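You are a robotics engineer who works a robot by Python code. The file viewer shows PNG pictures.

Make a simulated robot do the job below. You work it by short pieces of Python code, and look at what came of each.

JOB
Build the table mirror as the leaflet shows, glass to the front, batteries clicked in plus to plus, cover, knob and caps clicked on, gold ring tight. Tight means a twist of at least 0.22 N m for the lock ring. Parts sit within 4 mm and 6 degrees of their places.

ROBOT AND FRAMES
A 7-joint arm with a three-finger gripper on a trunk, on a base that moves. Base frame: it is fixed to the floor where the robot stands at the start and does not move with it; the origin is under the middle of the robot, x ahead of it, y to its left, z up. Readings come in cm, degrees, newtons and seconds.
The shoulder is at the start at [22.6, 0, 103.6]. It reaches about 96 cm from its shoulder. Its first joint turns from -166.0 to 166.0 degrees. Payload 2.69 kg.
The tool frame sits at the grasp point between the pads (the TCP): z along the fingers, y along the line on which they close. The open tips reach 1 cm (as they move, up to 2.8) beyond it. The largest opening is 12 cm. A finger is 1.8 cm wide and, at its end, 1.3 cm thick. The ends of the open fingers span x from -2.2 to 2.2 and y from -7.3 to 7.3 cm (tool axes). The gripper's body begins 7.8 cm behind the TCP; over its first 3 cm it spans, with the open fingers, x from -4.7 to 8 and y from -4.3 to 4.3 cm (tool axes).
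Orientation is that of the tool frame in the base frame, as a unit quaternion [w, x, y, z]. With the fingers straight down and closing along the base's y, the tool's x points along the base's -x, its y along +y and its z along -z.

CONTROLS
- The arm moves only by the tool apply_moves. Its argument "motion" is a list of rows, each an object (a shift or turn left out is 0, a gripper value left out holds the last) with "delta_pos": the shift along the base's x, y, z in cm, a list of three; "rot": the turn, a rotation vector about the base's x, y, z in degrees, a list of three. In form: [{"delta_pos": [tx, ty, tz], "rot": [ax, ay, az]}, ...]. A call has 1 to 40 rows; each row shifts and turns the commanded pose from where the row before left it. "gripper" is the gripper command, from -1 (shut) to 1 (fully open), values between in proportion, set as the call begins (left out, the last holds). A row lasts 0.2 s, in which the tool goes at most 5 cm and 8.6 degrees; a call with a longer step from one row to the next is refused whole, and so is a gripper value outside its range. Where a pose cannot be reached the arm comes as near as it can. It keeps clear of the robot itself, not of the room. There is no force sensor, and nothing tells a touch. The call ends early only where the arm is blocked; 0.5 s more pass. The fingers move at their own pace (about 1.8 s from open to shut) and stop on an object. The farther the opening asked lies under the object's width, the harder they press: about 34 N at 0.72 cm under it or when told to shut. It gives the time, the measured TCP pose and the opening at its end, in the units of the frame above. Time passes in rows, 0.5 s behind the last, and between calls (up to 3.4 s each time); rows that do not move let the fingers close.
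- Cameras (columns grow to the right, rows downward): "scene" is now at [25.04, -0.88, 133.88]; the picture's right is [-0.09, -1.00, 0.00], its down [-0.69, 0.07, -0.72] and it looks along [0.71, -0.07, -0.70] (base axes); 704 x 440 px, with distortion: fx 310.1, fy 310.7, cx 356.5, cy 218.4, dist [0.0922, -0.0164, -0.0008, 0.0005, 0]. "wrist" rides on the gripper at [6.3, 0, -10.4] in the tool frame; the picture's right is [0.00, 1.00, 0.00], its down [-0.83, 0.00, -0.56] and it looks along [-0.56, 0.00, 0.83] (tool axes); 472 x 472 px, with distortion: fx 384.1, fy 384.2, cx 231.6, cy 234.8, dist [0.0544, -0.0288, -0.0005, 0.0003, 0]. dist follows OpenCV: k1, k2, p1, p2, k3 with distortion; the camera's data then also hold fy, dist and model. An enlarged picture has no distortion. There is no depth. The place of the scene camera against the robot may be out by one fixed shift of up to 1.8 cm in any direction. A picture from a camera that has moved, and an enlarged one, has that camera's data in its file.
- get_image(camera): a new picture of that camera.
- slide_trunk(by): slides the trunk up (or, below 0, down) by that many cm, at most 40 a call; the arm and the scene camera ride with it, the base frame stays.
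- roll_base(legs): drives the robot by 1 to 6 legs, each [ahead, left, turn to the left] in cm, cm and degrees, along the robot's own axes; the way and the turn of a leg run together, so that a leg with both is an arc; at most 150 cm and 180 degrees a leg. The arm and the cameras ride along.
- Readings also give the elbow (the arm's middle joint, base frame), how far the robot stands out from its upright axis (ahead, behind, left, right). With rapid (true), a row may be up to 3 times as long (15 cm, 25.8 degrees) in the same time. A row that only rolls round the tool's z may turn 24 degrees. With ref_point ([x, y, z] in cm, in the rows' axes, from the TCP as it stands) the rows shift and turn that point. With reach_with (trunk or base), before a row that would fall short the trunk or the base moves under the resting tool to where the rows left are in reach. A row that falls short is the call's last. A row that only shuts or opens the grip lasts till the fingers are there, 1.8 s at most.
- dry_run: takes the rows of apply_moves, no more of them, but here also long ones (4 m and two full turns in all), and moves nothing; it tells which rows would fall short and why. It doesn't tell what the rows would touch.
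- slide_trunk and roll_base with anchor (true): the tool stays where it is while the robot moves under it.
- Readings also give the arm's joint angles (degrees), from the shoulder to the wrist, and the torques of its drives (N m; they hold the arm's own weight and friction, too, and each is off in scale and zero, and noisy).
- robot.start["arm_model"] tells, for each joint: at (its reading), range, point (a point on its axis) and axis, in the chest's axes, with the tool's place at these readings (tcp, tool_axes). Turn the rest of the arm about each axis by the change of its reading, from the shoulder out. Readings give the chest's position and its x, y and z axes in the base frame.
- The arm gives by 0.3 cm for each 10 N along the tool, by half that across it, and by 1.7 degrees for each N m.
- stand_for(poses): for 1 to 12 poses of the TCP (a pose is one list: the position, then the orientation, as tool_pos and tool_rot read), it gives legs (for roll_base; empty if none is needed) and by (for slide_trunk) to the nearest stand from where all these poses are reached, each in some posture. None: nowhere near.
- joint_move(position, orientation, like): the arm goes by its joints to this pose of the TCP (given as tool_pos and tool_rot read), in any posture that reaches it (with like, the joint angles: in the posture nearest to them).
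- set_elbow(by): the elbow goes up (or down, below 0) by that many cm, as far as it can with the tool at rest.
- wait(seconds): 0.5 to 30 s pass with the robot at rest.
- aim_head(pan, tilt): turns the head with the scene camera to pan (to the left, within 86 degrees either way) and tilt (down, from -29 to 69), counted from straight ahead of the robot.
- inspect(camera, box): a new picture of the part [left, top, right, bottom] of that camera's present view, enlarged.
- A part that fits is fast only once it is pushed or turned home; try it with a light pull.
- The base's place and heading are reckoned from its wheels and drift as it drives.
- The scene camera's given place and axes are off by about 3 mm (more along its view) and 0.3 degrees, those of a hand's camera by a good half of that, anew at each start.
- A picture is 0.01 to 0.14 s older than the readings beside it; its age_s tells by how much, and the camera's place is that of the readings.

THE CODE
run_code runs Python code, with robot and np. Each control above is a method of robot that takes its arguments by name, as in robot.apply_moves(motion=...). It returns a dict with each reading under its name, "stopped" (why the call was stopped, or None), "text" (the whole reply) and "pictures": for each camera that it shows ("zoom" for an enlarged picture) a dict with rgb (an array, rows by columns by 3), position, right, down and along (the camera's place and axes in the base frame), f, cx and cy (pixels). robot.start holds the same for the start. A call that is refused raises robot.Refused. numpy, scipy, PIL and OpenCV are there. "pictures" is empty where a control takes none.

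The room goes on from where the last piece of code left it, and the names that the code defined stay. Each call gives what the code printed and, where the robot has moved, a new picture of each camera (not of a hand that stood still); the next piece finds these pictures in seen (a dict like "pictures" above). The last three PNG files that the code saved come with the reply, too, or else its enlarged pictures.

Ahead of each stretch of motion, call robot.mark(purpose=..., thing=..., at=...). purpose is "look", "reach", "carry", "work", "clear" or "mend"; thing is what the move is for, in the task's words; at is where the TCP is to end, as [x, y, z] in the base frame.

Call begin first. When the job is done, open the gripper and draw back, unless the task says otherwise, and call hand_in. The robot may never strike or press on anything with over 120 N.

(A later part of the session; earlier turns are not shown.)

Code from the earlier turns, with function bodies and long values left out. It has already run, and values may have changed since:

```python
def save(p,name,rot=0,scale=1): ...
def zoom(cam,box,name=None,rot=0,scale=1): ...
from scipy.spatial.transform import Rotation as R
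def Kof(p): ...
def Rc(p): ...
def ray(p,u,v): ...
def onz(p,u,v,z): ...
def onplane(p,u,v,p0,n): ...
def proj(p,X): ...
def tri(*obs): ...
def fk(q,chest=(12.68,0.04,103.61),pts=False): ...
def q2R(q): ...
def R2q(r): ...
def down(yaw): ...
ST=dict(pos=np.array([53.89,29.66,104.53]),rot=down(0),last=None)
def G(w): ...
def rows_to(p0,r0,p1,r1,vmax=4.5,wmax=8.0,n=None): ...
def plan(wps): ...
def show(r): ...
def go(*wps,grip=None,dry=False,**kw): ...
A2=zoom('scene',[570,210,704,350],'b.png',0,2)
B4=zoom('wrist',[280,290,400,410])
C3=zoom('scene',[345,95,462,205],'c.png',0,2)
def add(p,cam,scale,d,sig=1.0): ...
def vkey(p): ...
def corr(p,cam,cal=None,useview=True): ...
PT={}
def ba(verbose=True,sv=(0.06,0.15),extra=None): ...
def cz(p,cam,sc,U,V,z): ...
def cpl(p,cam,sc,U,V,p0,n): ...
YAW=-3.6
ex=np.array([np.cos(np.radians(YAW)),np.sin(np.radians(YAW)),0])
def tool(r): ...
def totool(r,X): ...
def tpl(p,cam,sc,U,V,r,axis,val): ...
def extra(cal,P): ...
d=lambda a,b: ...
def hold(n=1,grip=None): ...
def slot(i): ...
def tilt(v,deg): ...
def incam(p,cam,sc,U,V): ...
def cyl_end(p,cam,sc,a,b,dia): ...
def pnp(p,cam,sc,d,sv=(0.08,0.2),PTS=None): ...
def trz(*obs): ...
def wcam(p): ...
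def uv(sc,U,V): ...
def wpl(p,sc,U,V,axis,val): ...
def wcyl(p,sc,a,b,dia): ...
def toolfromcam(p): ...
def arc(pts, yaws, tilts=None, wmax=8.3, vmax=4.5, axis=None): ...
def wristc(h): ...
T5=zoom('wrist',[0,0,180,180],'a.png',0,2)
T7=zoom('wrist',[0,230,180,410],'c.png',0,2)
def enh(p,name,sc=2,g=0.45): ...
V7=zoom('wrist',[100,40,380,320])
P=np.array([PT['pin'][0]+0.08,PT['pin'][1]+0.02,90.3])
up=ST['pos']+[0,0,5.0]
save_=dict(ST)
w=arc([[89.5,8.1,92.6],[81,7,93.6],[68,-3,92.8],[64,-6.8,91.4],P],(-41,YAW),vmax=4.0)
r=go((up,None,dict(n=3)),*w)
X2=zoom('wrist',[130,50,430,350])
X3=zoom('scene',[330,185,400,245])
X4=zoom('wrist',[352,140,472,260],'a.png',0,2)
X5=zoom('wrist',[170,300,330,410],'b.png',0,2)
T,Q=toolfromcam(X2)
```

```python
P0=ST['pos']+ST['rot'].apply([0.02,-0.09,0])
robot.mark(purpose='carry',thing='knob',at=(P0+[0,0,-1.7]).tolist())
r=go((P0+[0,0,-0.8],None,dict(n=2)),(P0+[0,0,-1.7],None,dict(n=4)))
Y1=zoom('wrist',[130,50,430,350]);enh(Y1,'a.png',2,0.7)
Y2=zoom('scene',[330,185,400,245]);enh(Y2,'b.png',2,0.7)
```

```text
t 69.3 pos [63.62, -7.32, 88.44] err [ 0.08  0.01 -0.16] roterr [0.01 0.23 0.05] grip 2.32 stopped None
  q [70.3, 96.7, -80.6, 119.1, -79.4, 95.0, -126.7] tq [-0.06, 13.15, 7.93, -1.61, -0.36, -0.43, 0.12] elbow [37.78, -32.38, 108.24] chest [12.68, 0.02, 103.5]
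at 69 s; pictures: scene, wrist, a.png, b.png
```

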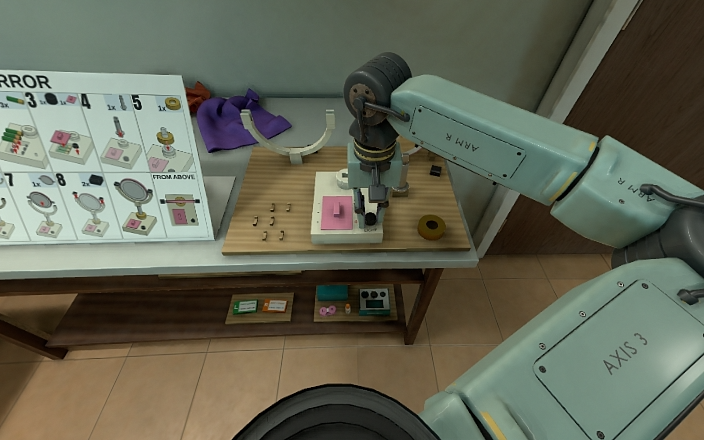

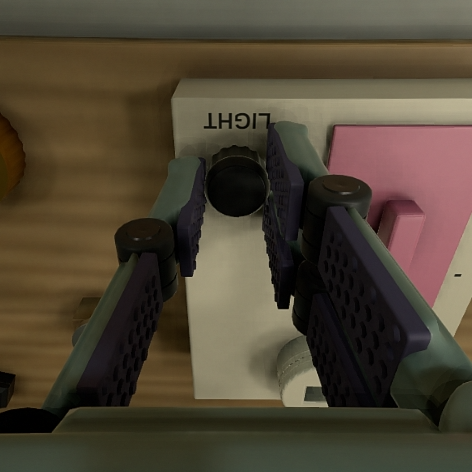

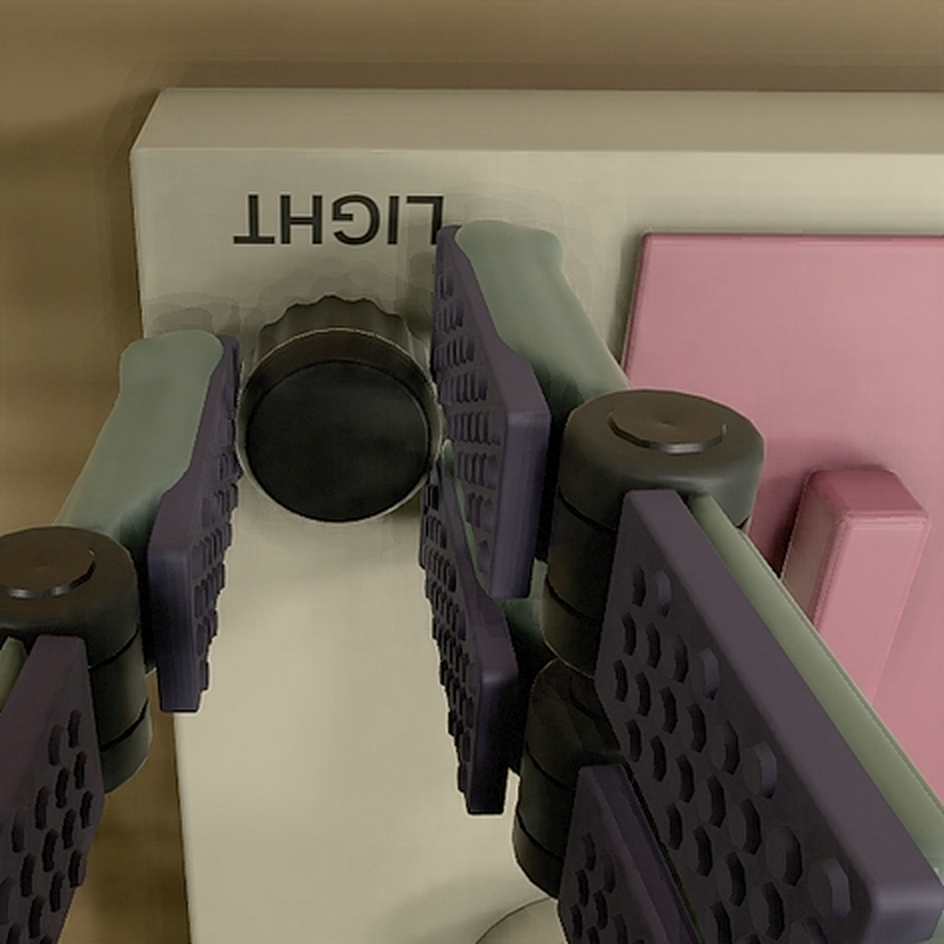

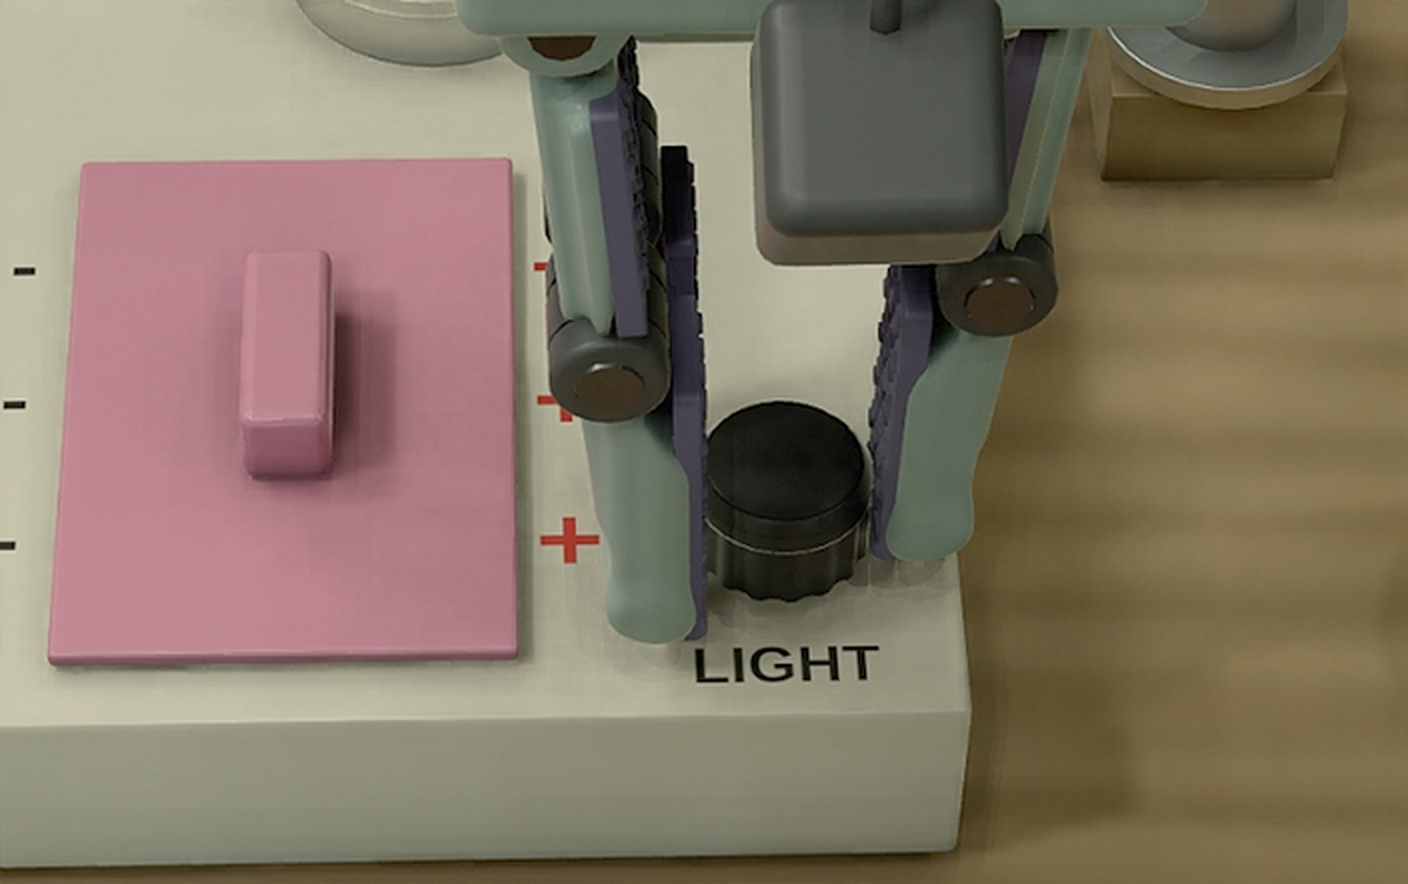

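```python
robot.mark(purpose='work',thing='knob',at=(P0+[0,0,-2.1]).tolist())
r=go((P0+[0,0,-2.75],None,dict(n=5)))
Y3=zoom('wrist',[130,50,430,350]);enh(Y3,'a.png',2,0.7)
Y4=zoom('scene',[330,185,400,245]);enh(Y4,'b.png',2,0.7)
```

```text
t 70.5 pos [63.49, -7.25, 88.43] err [-0.05  0.08  0.88] roterr [-0.   -0.11  0.16] grip 2.32 stopped None
  q [70.4, 96.5, -80.9, 119.3, -79.9, 94.7, -126.7] tq [-0.74, 8.81, 1.21, -0.38, -0.64, -0.77, 0.06] elbow [37.82, -32.55, 108.45] chest [12.5, 0.13, 103.55]
at 71 s; pictures: scene, wrist, a.png, b.png
```

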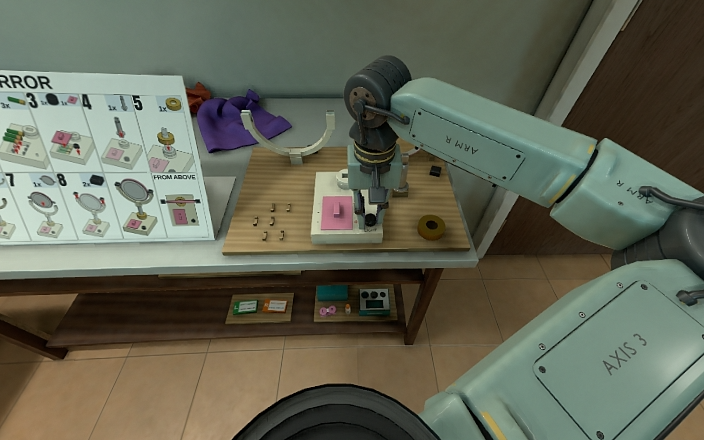

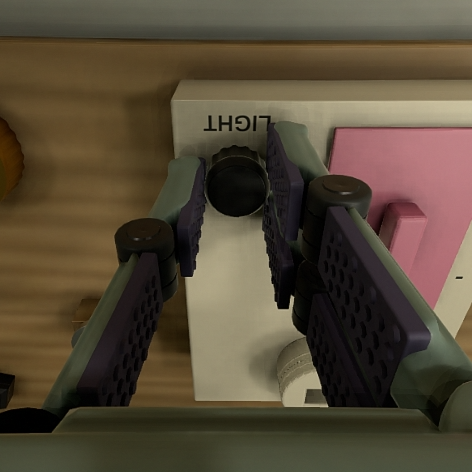

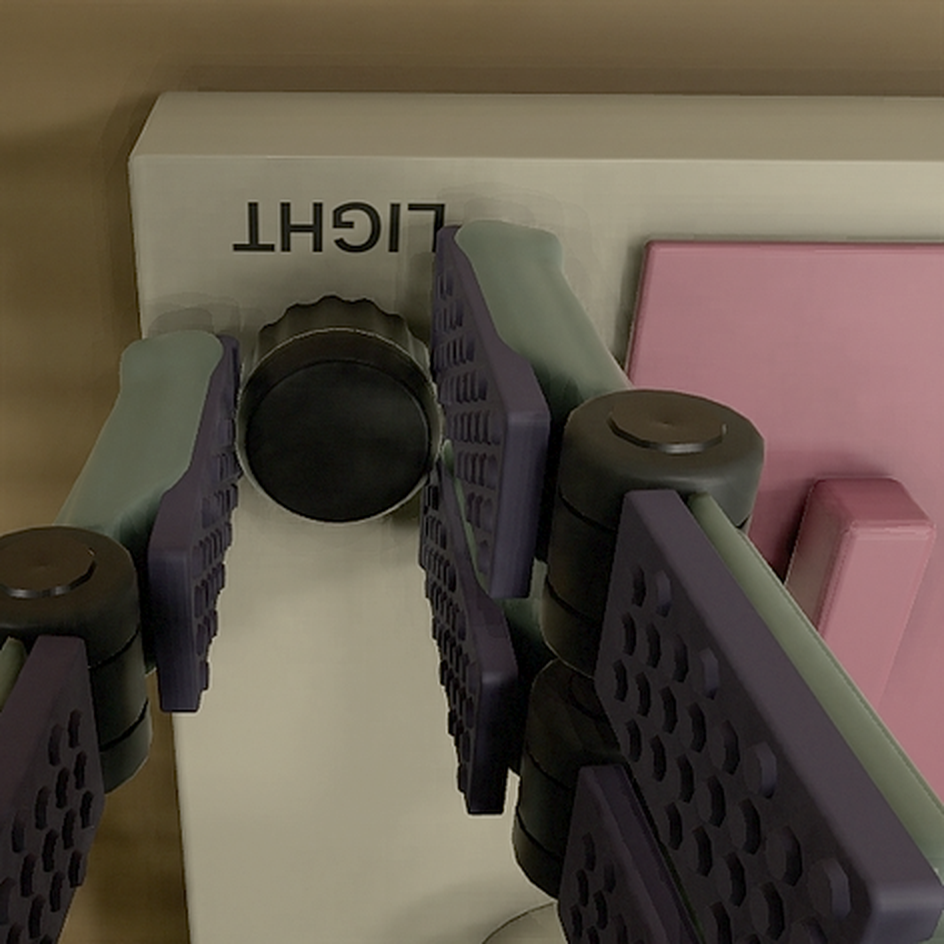

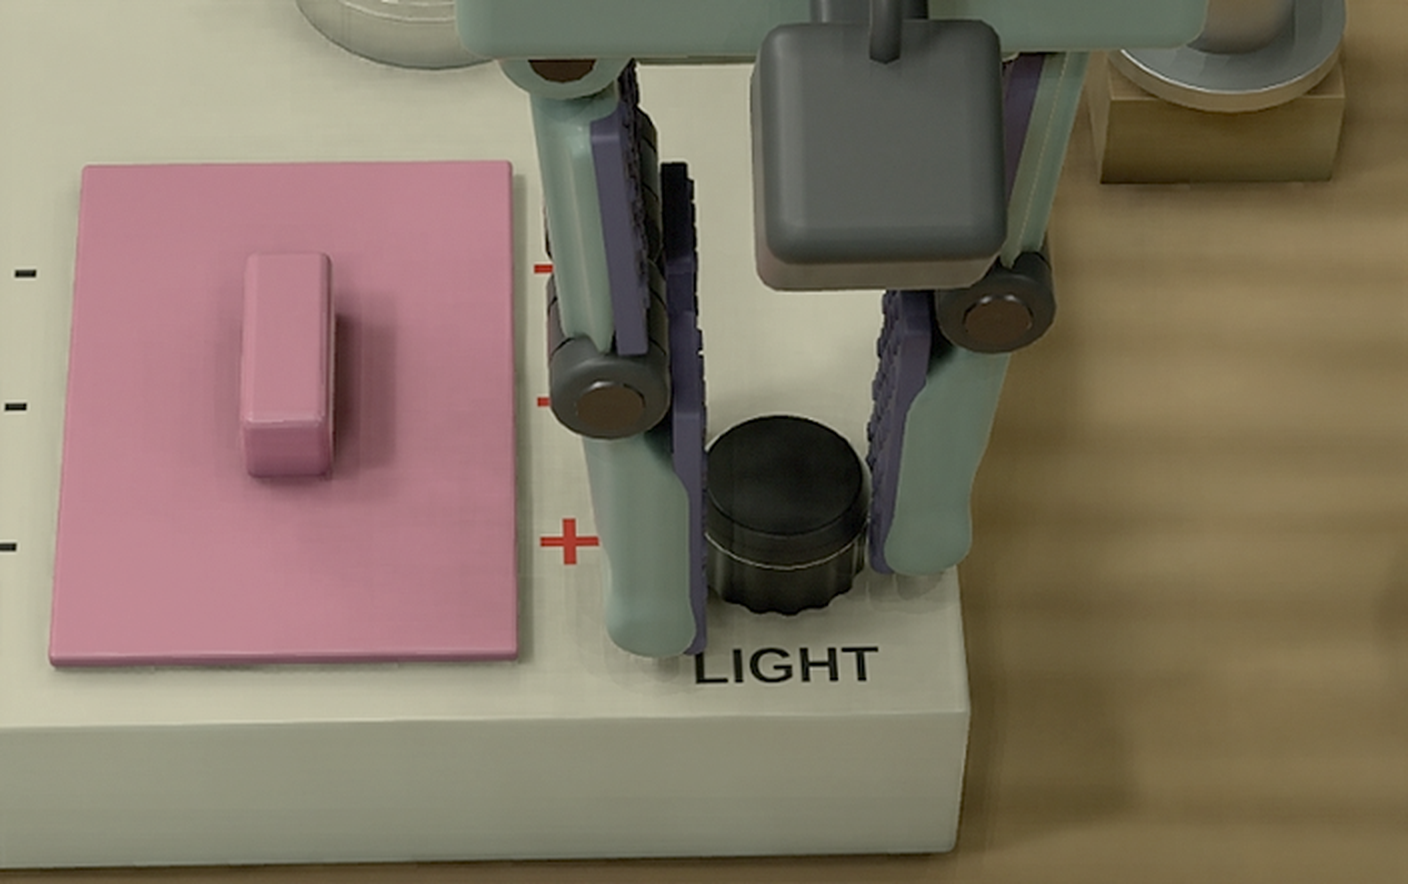

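```python
robot.mark(purpose='work',thing='knob, light pull',at=(P0+[0,0,-1.7]).tolist())
r=go((P0+[0,0,-1.68],None,dict(n=3)))
Y5=zoom('wrist',[130,50,430,350]);enh(Y5,'a.png',2,0.7)
Y6=zoom('scene',[330,185,400,245]);enh(Y6,'b.png',2,0.7)
```

```text
t 71.6 pos [63.63, -7.32, 88.66] err [0.09 0.01 0.04] roterr [0.   0.11 0.16] grip 2.32 stopped None
  q [70.3, 96.8, -80.5, 119.0, -79.3, 95.1, -126.8] tq [-0.32, 13.9, 8.19, -1.86, -0.33, -0.46, 0.0] elbow [38.14, -32.36, 108.54] chest [12.64, -0.03, 103.42]
at 72 s; pictures: scene, wrist, a.png, b.png
```

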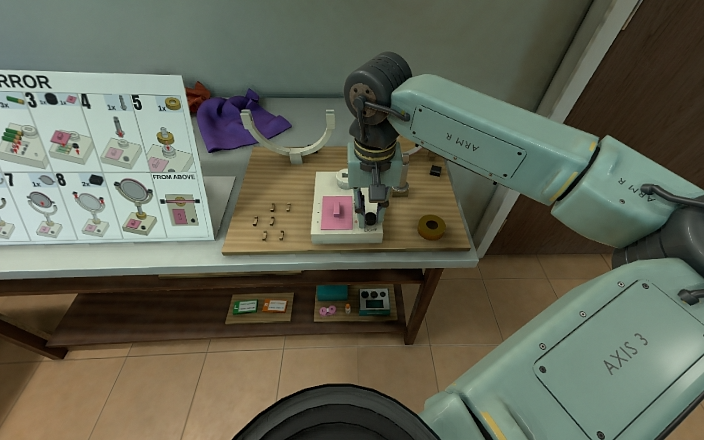

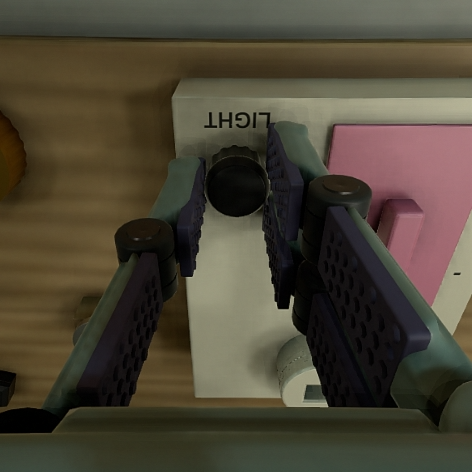

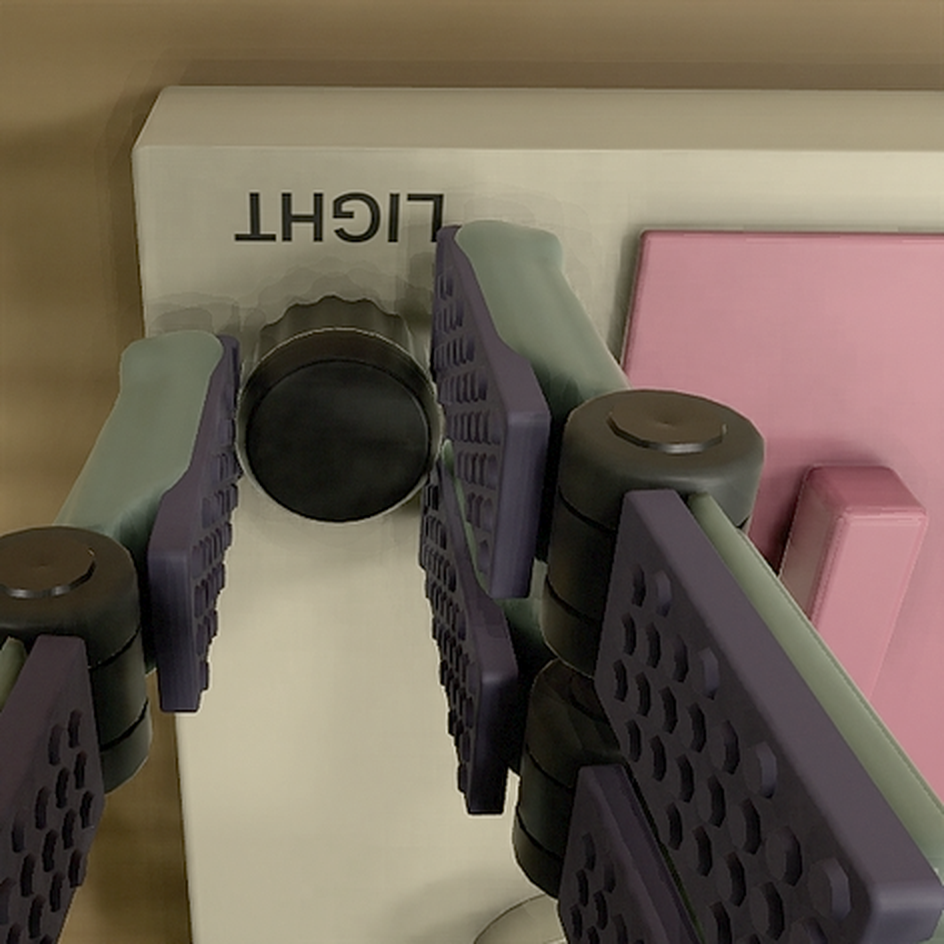

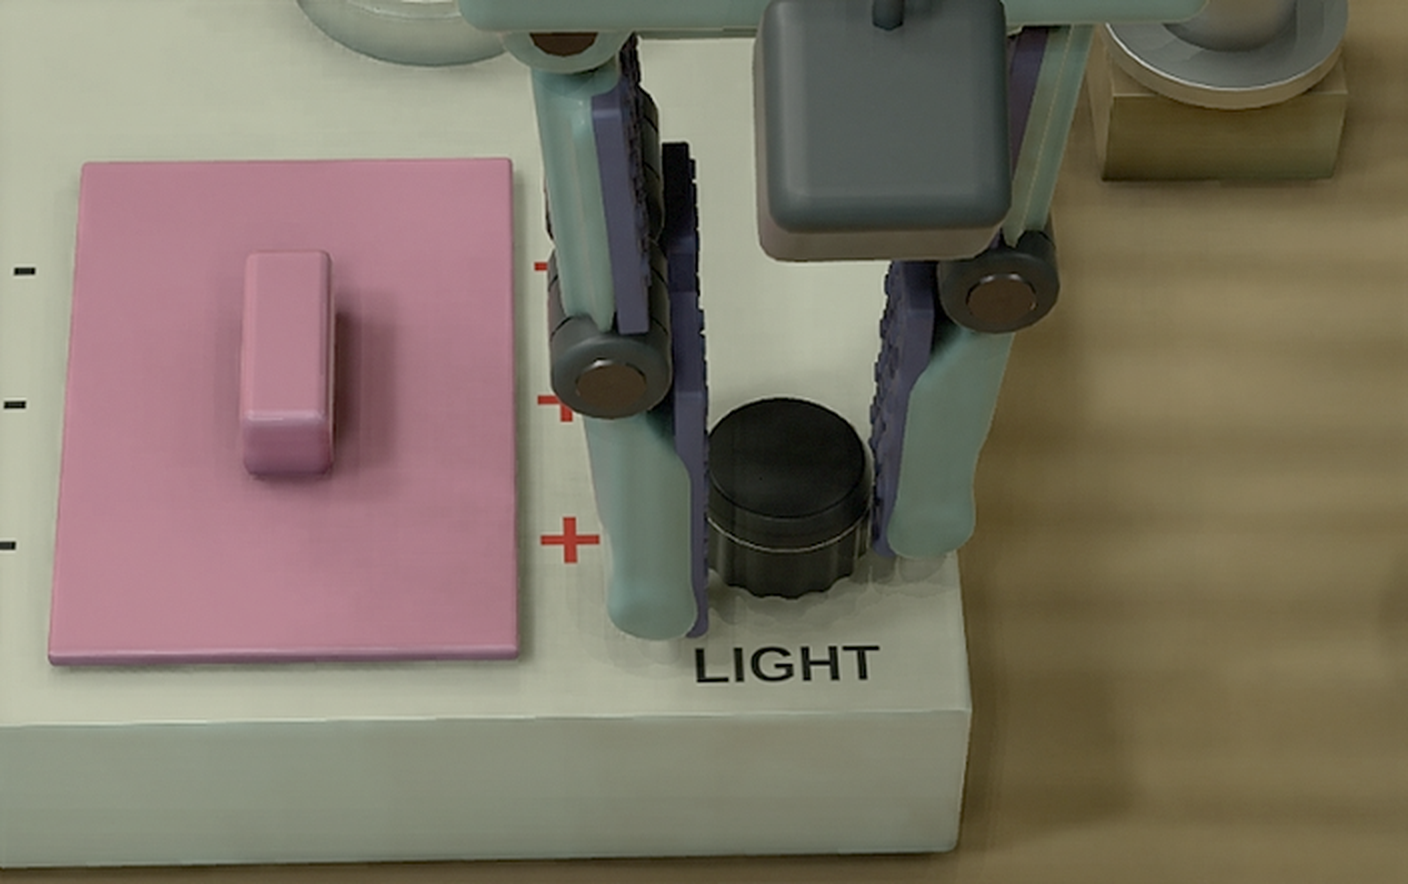

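```python
def jac(q):
    T0,O0=fk(q);J=np.zeros((6,7))
    for i in range(7):
        q2=np.array(q,float);q2[i]+=0.01;T1_,O1_=fk(q2)
        J[:3,i]=(T1_-T0)/100/np.radians(0.01);J[3:,i]=R.from_matrix(O1_@O0.T).as_rotvec()/np.radians(0.01)
    return J
def force(q,tq,tq0,tip=3.0):
    J=jac(q);T0,O0=fk(q);rr=O0[:,2]*tip/100
    A=J[:3].T+np.cross(J[3:].T,rr);w=1/np.array([.4,.5,.5,.5,.08,.08,.05])
    return -np.linalg.lstsq(A*w[:,None],(np.array(tq)-tq0)*w,rcond=None)[0]   # force on the hand
q=r['joint angles'];t0=np.array([-0.3,13.2,7.5,-1.3,0.02,-0.1,0.08])
for t in ([-0.06,13.15,7.93,-1.61,-0.36,-0.43,0.12],[-0.74,8.81,1.21,-0.38,-0.64,-0.77,0.06],r['joint torques']): print(force(q,t,t0))
for Pp,dd in ((Y1,dict(Lc=(443,196),Tt=(233,244),Tf=(248,195),FR=(131,152))),(Y3,dict(Lc=(445,204),Tt=(233,251),Tf=(247,203),FR=(129,158))),(Y5,dict(Lc=(443,194),Tt=(235,241),Tf=(249,193),FR=(133,149)))):
    pnp(Pp,'w',2,dd);T,Q=toolfromcam(Pp);print(T,'pin in tool',Q.inv().apply(PT['pin']-T))
```

```text
[-1.87  0.04  0.06]
[-3.43 -0.37 20.13]
[-1.88 -0.12 -1.45]
pnp [-0.    0.03  0.09  0.05 -0.04 -0.03] rms 0.6976373173955386
[63.48 -7.29 88.43] pin in tool [0.01 0.01 2.47]
pnp [ 0.    0.03  0.05  0.04 -0.03  0.01] rms 0.5107896163700666
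[63.41 -7.29 88.32] pin in tool [-0.04  0.01  2.35]
pnp [ 0.02  0.13  0.04  0.2  -0.04  0.04] rms 0.4569523232945925
[63.44 -7.3  88.65] pin in tool [-0.03  0.02  2.69]
at 72 s; pictures: none, as the robot has not moved
```

```python
P1=P0+np.array([-0.06,0.0,0])
robot.mark(purpose='mend',thing='knob',at=(P1+[0,0,-2.0]).tolist())
r=go((P1+[0,0,-0.6],None,dict(n=2)),(P1+[0,0,-0.6],None),(P1+[0,0,-1.8],None,dict(n=3)),(P1+[0,0,-3.3],None,dict(n=6)))
print(force(r['joint angles'],r['joint torques'],t0))
Y7=zoom('wrist',[130,50,430,350]);enh(Y7,'a.png',2,0.7)
Y8=zoom('scene',[330,185,400,245]);enh(Y8,'b.png',2,0.7)
```

```text
t 74.3 pos [63.5, -7.1, 87.9] err [0.02 0.23 0.9 ] roterr [-0.24 -0.45  0.28] grip 2.32 stopped None
  q [70.5, 96.2, -81.3, 119.7, -80.6, 94.3, -126.6] tq [-0.7, 8.38, -0.23, 0.38, 0.15, -0.2, 0.03] elbow [37.37, -32.41, 107.83] chest [12.46, 0.13, 103.53]
[ 0.03 -0.63 22.  ]
at 74 s; pictures: scene, wrist, a.png, b.png
```

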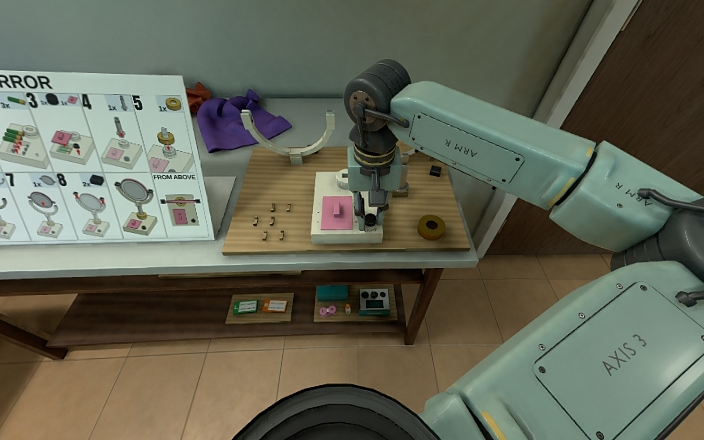

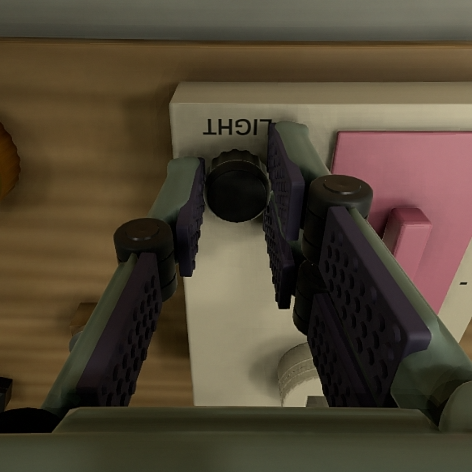

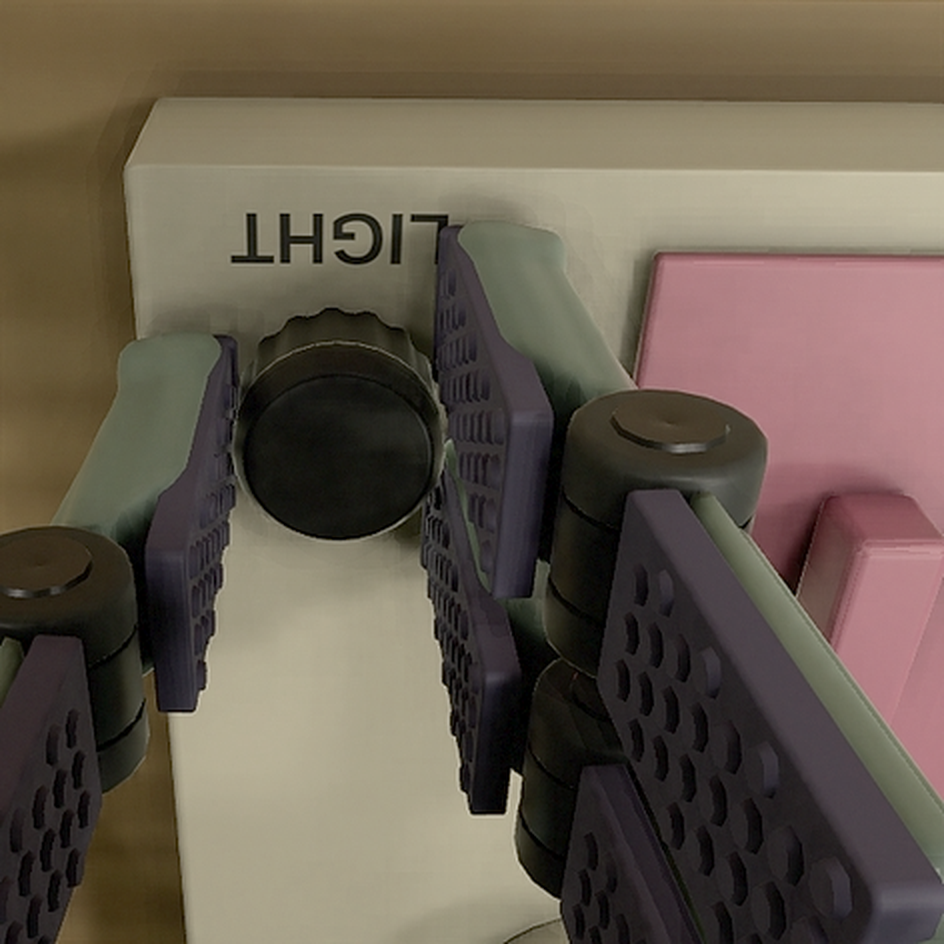

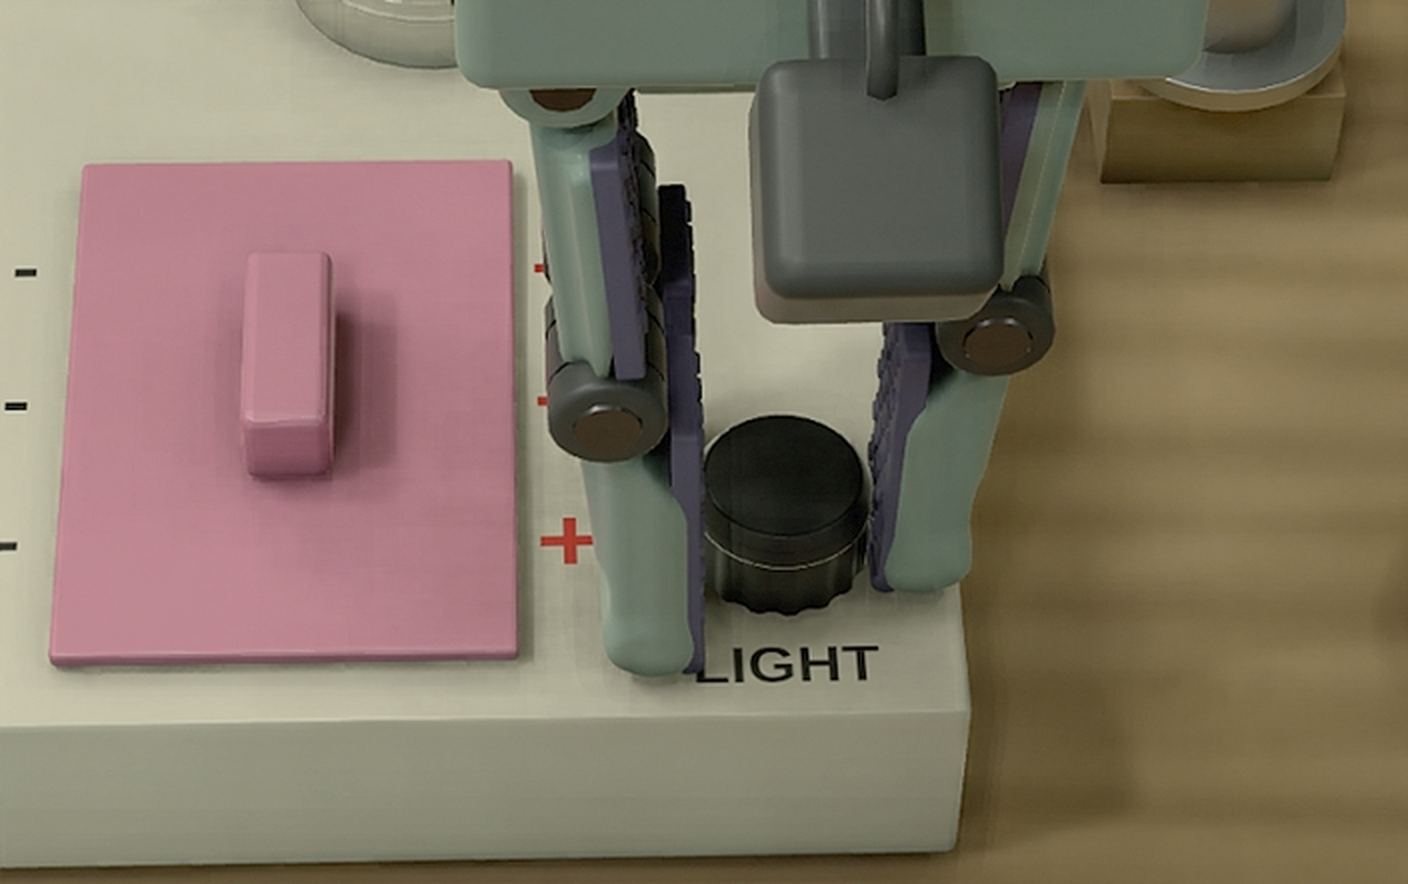

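```python
robot.mark(purpose='work',thing='knob, light pull',at=(P1+[0,0,-2.15]).tolist())
r=go((P1+[0,0,-2.12],None,dict(n=3)))
print(force(r['joint angles'],r['joint torques'],t0))
Y9=zoom('wrist',[130,50,430,350]);enh(Y9,'a.png',2,0.7)
Y10=zoom('scene',[330,185,400,245]);enh(Y10,'b.png',2,0.7)
```

```text
t 75.0 pos [63.51, -7.11, 87.9] err [ 0.03  0.22 -0.28] roterr [0.   0.   0.28] grip 2.32 stopped None
  q [70.5, 96.4, -81.2, 119.7, -80.2, 94.4, -126.6] tq [-0.56, 14.55, 10.01, -1.14, 0.35, 0.12, 0.02] elbow [37.37, -32.41, 107.83] chest [12.63, 0.12, 103.45]
[ 1.5  -0.26 -7.51]
at 75 s; pictures: scene, wrist, a.png, b.png
```

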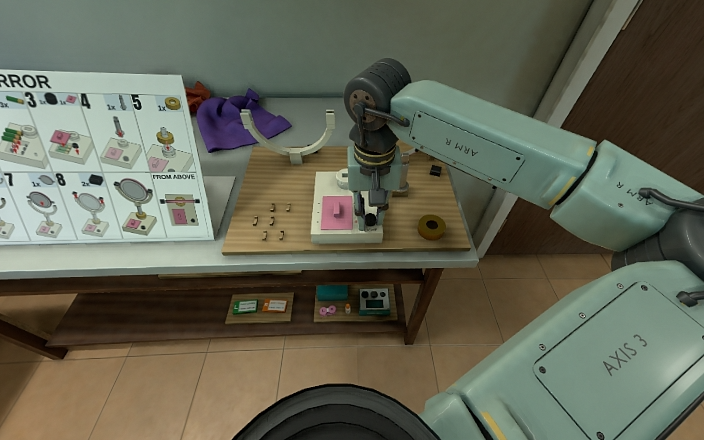

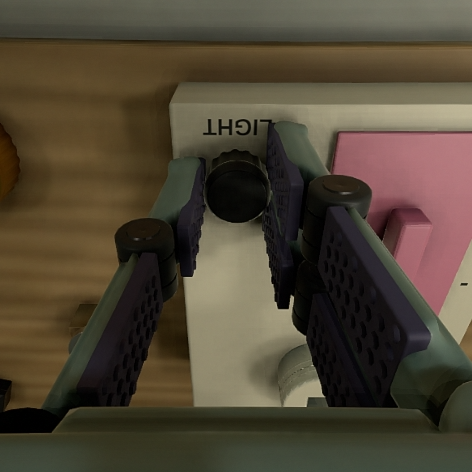

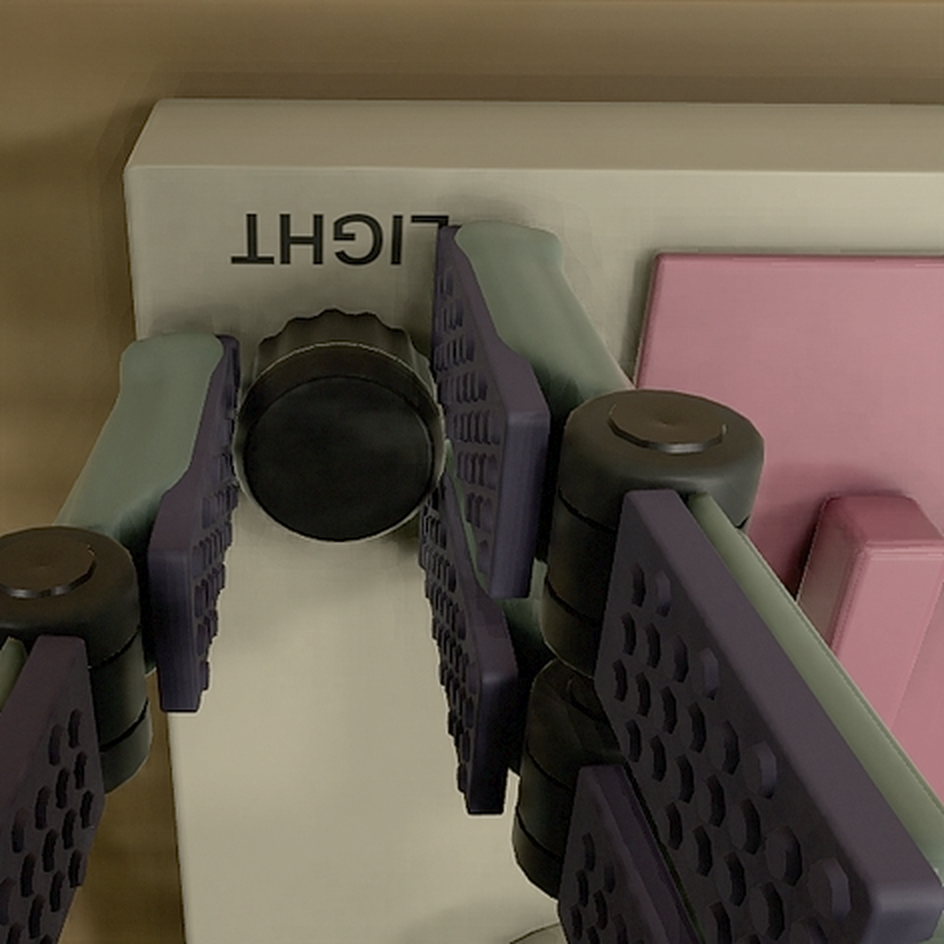

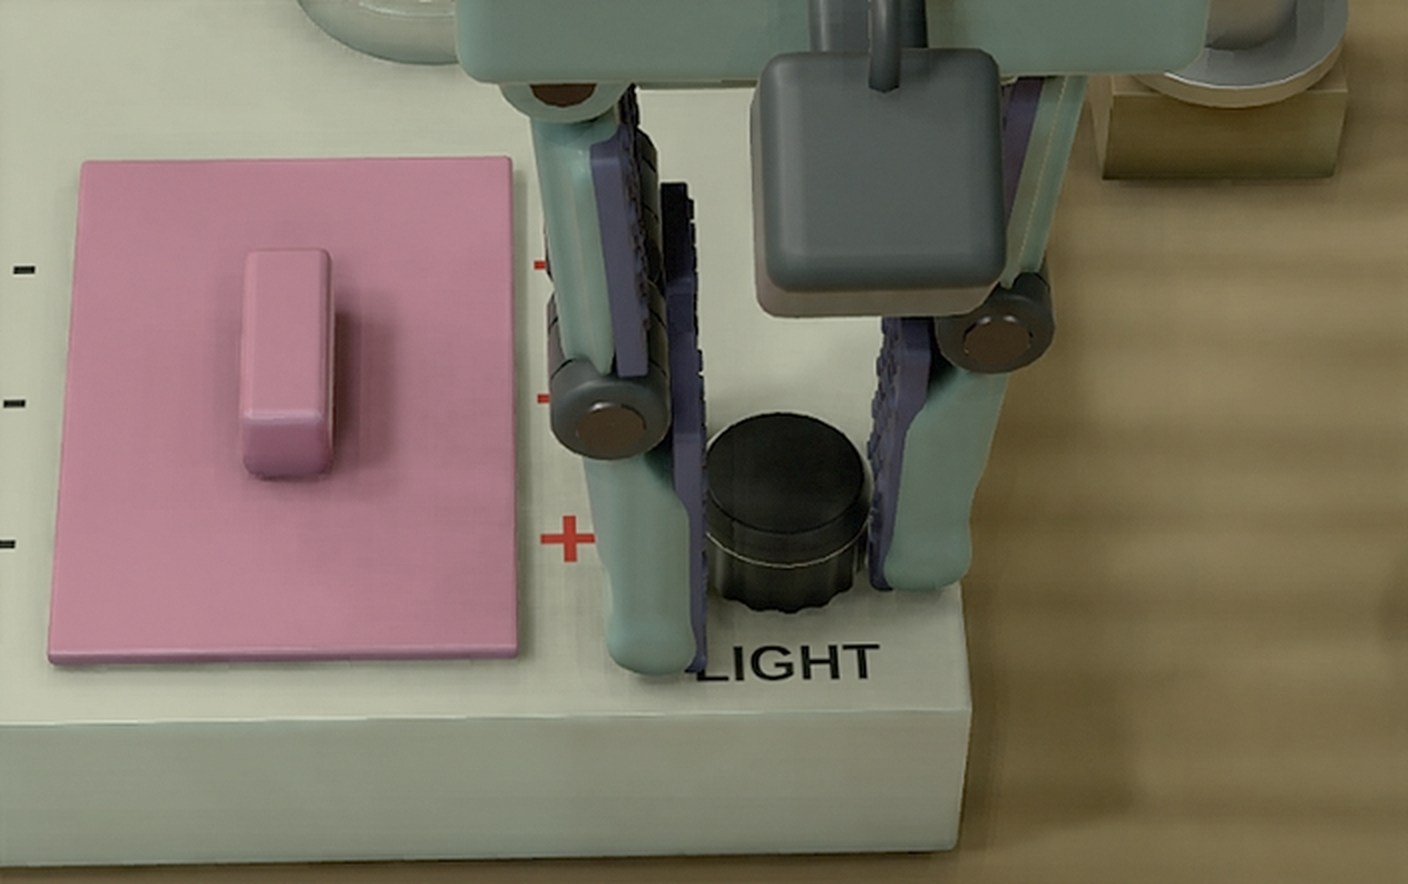

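```python
robot.mark(purpose='clear',thing='knob',at=ST['pos'].tolist())
r=hold(1,grip=3.6)
post=np.array([74.36,-15.38,0])
P=np.r_[post[:2],89.3]-2.5*ex
robot.mark(purpose='reach',thing='post',at=P.tolist())
up=ST['pos']+[0,0,2.0];save_=dict(ST);ST['pos']=up
w=arc([[64.8,-10,91.0],[68,-14.6,90.3],P],(YAW,YAW),vmax=3.0);ST.update(save_)
r=go((up,None,dict(n=2)),*w)
H21=r;W21=seen['wrist']
Z4=zoom('wrist',[110,150,370,410]);enh(Z4,'a.png',2,0.7)
Z5=zoom('scene',[340,145,450,245]);enh(Z5,'b.png',2,0.7)
Z6=zoom('wrist',[300,0,472,172]);enh(Z6,'c.png',2,0.7)
Z7=zoom('wrist',[0,0,200,200])
```

```text
t 75.8 pos [63.57, -7.31, 88.1] err [ 0.09  0.02 -0.08] roterr [0.12 0.11 0.28] grip 3.6 stopped None
  q [70.5, 96.5, -81.0, 119.5, -79.9, 94.6, -126.7] tq [-0.18, 12.97, 7.91, -1.3, 0.02, -0.13, 0.0] elbow [38.11, -32.21, 107.99] chest [12.6, 0.12, 103.5]
t 77.7 pos [71.8, -15.24, 89.28] err [-0.06 -0.02 -0.02] roterr [0.01 0.23 0.16] grip 3.6 stopped None
  q [66.6, 96.5, -82.3, 98.2, -82.2, 96.8, -144.2] tq [-0.52, 16.3, 8.61, -0.27, -0.04, -0.21, 0.1] elbow [39.89, -31.31, 108.01] chest [12.59, 0.12, 103.5]
at 78 s; pictures: scene, wrist, a.png, b.png, c.png
```

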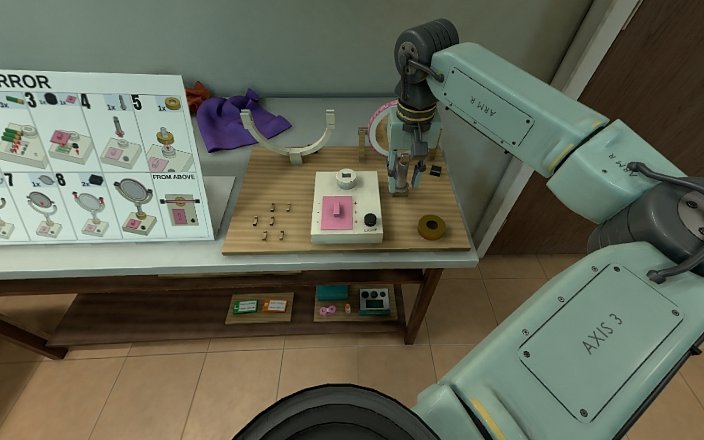

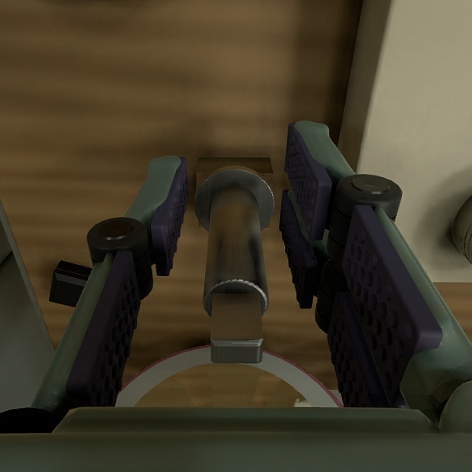

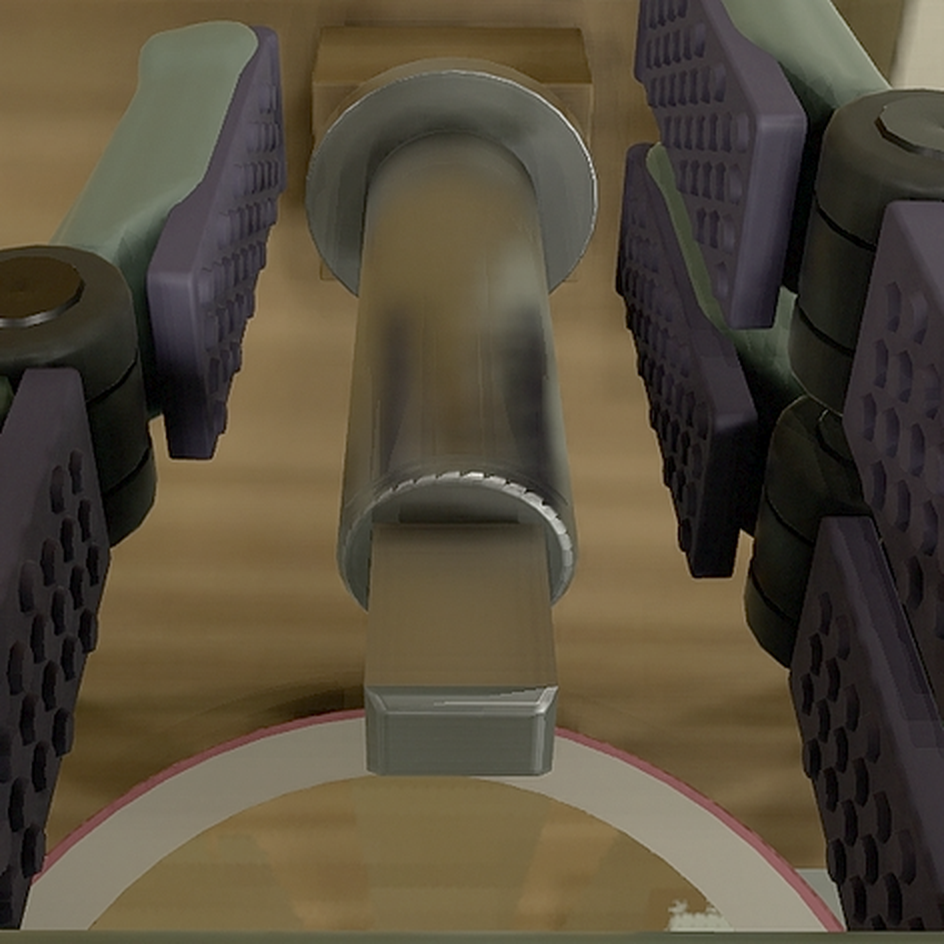

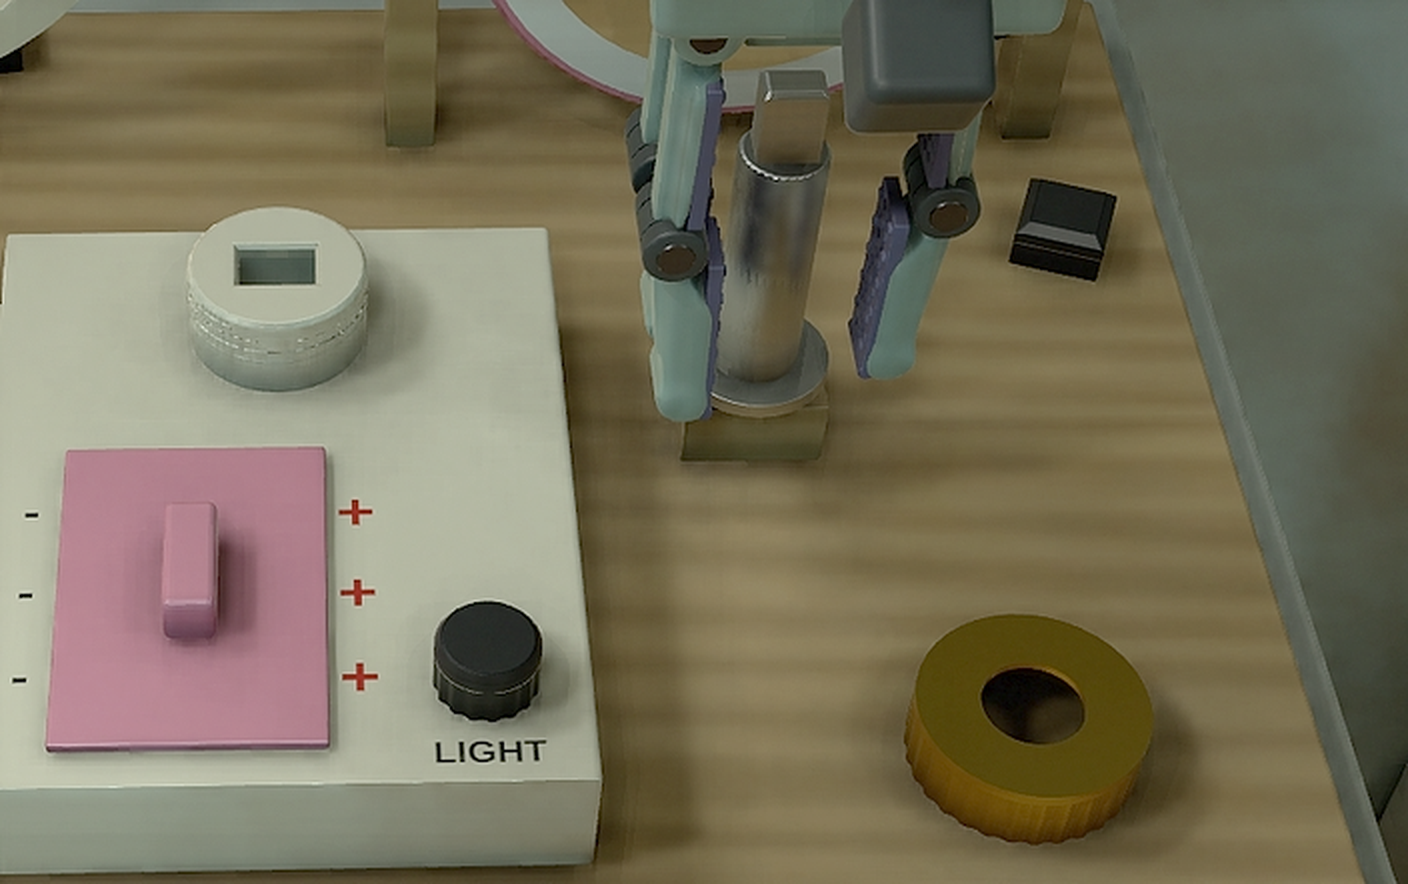

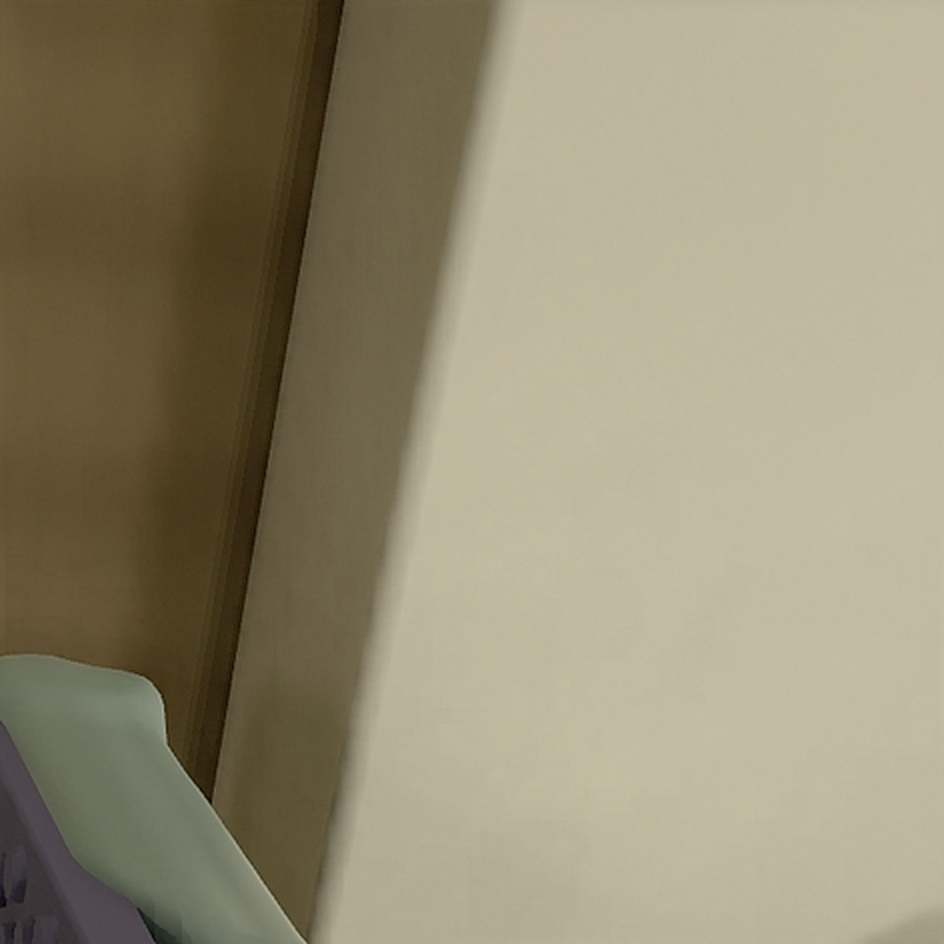

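```python
add(Z4,'w',2,dict(postT=(461,740),hoFL=(581,28),hoFR=(321,27),flF=(452,71)),1.2)
add(B4,'w',2,dict(postT=(364,855),hoFL=(137,75)),1.5)
add(T7,'w',2,dict(hoFL=(160,122)),1.5)
add(Z5,'s',2,dict(postT=(796,81),hoFL=(682,460),hoFR=(821,459),P1=(360,677),P2=(358,592),P3=(355.5,512),M1=(19,680),M2=(25.5,595),M3=(31.5,515),BR=(546,228),FR=(602,779)),1.0)
add(C3,'s',2,dict(postT=(717,477),hoFL=(616,823),hoFR=(742,821)),1.2);add(A2,'s',2,dict(postT=(1022,522)),1.5)
ba(False,extra=extra)
T,Q=toolfromcam(Z4);print(T,ST['pos'],(Q*ST['rot'].inv()).as_rotvec(degrees=True))
for n in 'postT hoFL hoFR'.split(): print(n,PT[n],Q.inv().apply(PT[n]-T))
zt=Q.inv().apply(PT['postT']-T)[2]
print('top',[wpl(Z4,2,*p,2,zt) for p in((380,706),(541,706),(381,773),(540,773))])
for z in (5.3,5.45,5.6):
    X=np.array([wpl(Z4,2,*p,2,z) for p in((452,71),(308,195),(596,195))]);print(z,X,(X[1,1]+X[2,1])/2,X[2,1]-X[1,1],X[0,0]-(X[2,1]-X[1,1])/2)
print('tenon face',[wpl(Z4,2,*p,0,-2.0) for p in((366,687),(556,687),(372,526),(546,526))])
print('shaft',wcyl(Z4,2,(336,556),(578,556),2.2),wcyl(Z4,2,(366,200),(538,200),2.2))
```

```text
outlier skFL s [-2.47  0.81]
  outlier skFR s [0.76 2.46]
  outlier b3plus s [-2.05 -0.26]
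  outlier bayFR s [ 1.39 -1.77]
  outlier b1plus w [-4.4   1.69]
  outlier P1 w [-0.6  -1.58]
  outlier Tf s [ 2.17 -0.6 ]
cost 80.13395678860437 w [-0.15  0.02 -0.24  0.02 -0.05 -0.  ] s [-0.05 -0.09  0.12 -0.04  0.11 -0.19  0.3  -0.43 -0.08]
[ 71.78 -15.28  89.23] [ 71.86 -15.22  89.3 ] [0.14 0.   0.48]
postT [ 74.35 -15.43  92.53] [-2.57 -0.   -3.3 ]
hoFL [ 73.04 -13.59  81.54] [-1.16  1.74  7.69]
hoFR [ 72.81 -17.16  81.55] [-1.13 -1.84  7.67]
top [array([-2.17, -0.64, -3.3 ]), array([-2.17,  0.6 , -3.3 ]), array([-2.97, -0.65, -3.3 ]), array([-2.97,  0.63, -3.3 ])]
5.3 [[-0.72 -0.04  5.3 ]
 [-2.45 -1.9   5.3 ]
 [-2.45  1.82  5.3 ]] -0.0387419940887469 3.721501918224895 -2.5852343491820315
5.45 [[-0.79 -0.04  5.45]
 [-2.54 -1.92  5.45]
 [-2.54  1.84  5.45]] -0.03771698761030873 3.7565926253199047 -2.6697926062621726
5.6 [[-0.86 -0.04  5.6 ]
 [-2.62 -1.93  5.6 ]
 [-2.62  1.86  5.6 ]] -0.03669198113187022 3.7916833324149124 -2.75435086334231
tenon face [array([-2.  , -0.74, -3.26]), array([-2.  ,  0.71, -3.26]), array([-2.  , -0.77, -1.46]), array([-2.  ,  0.75, -1.46])]
shaft [-2.6  -0.03 -1.2 ] [-2.43 -0.04  5.13]
at 78 s; pictures: none, as the robot has not moved
```

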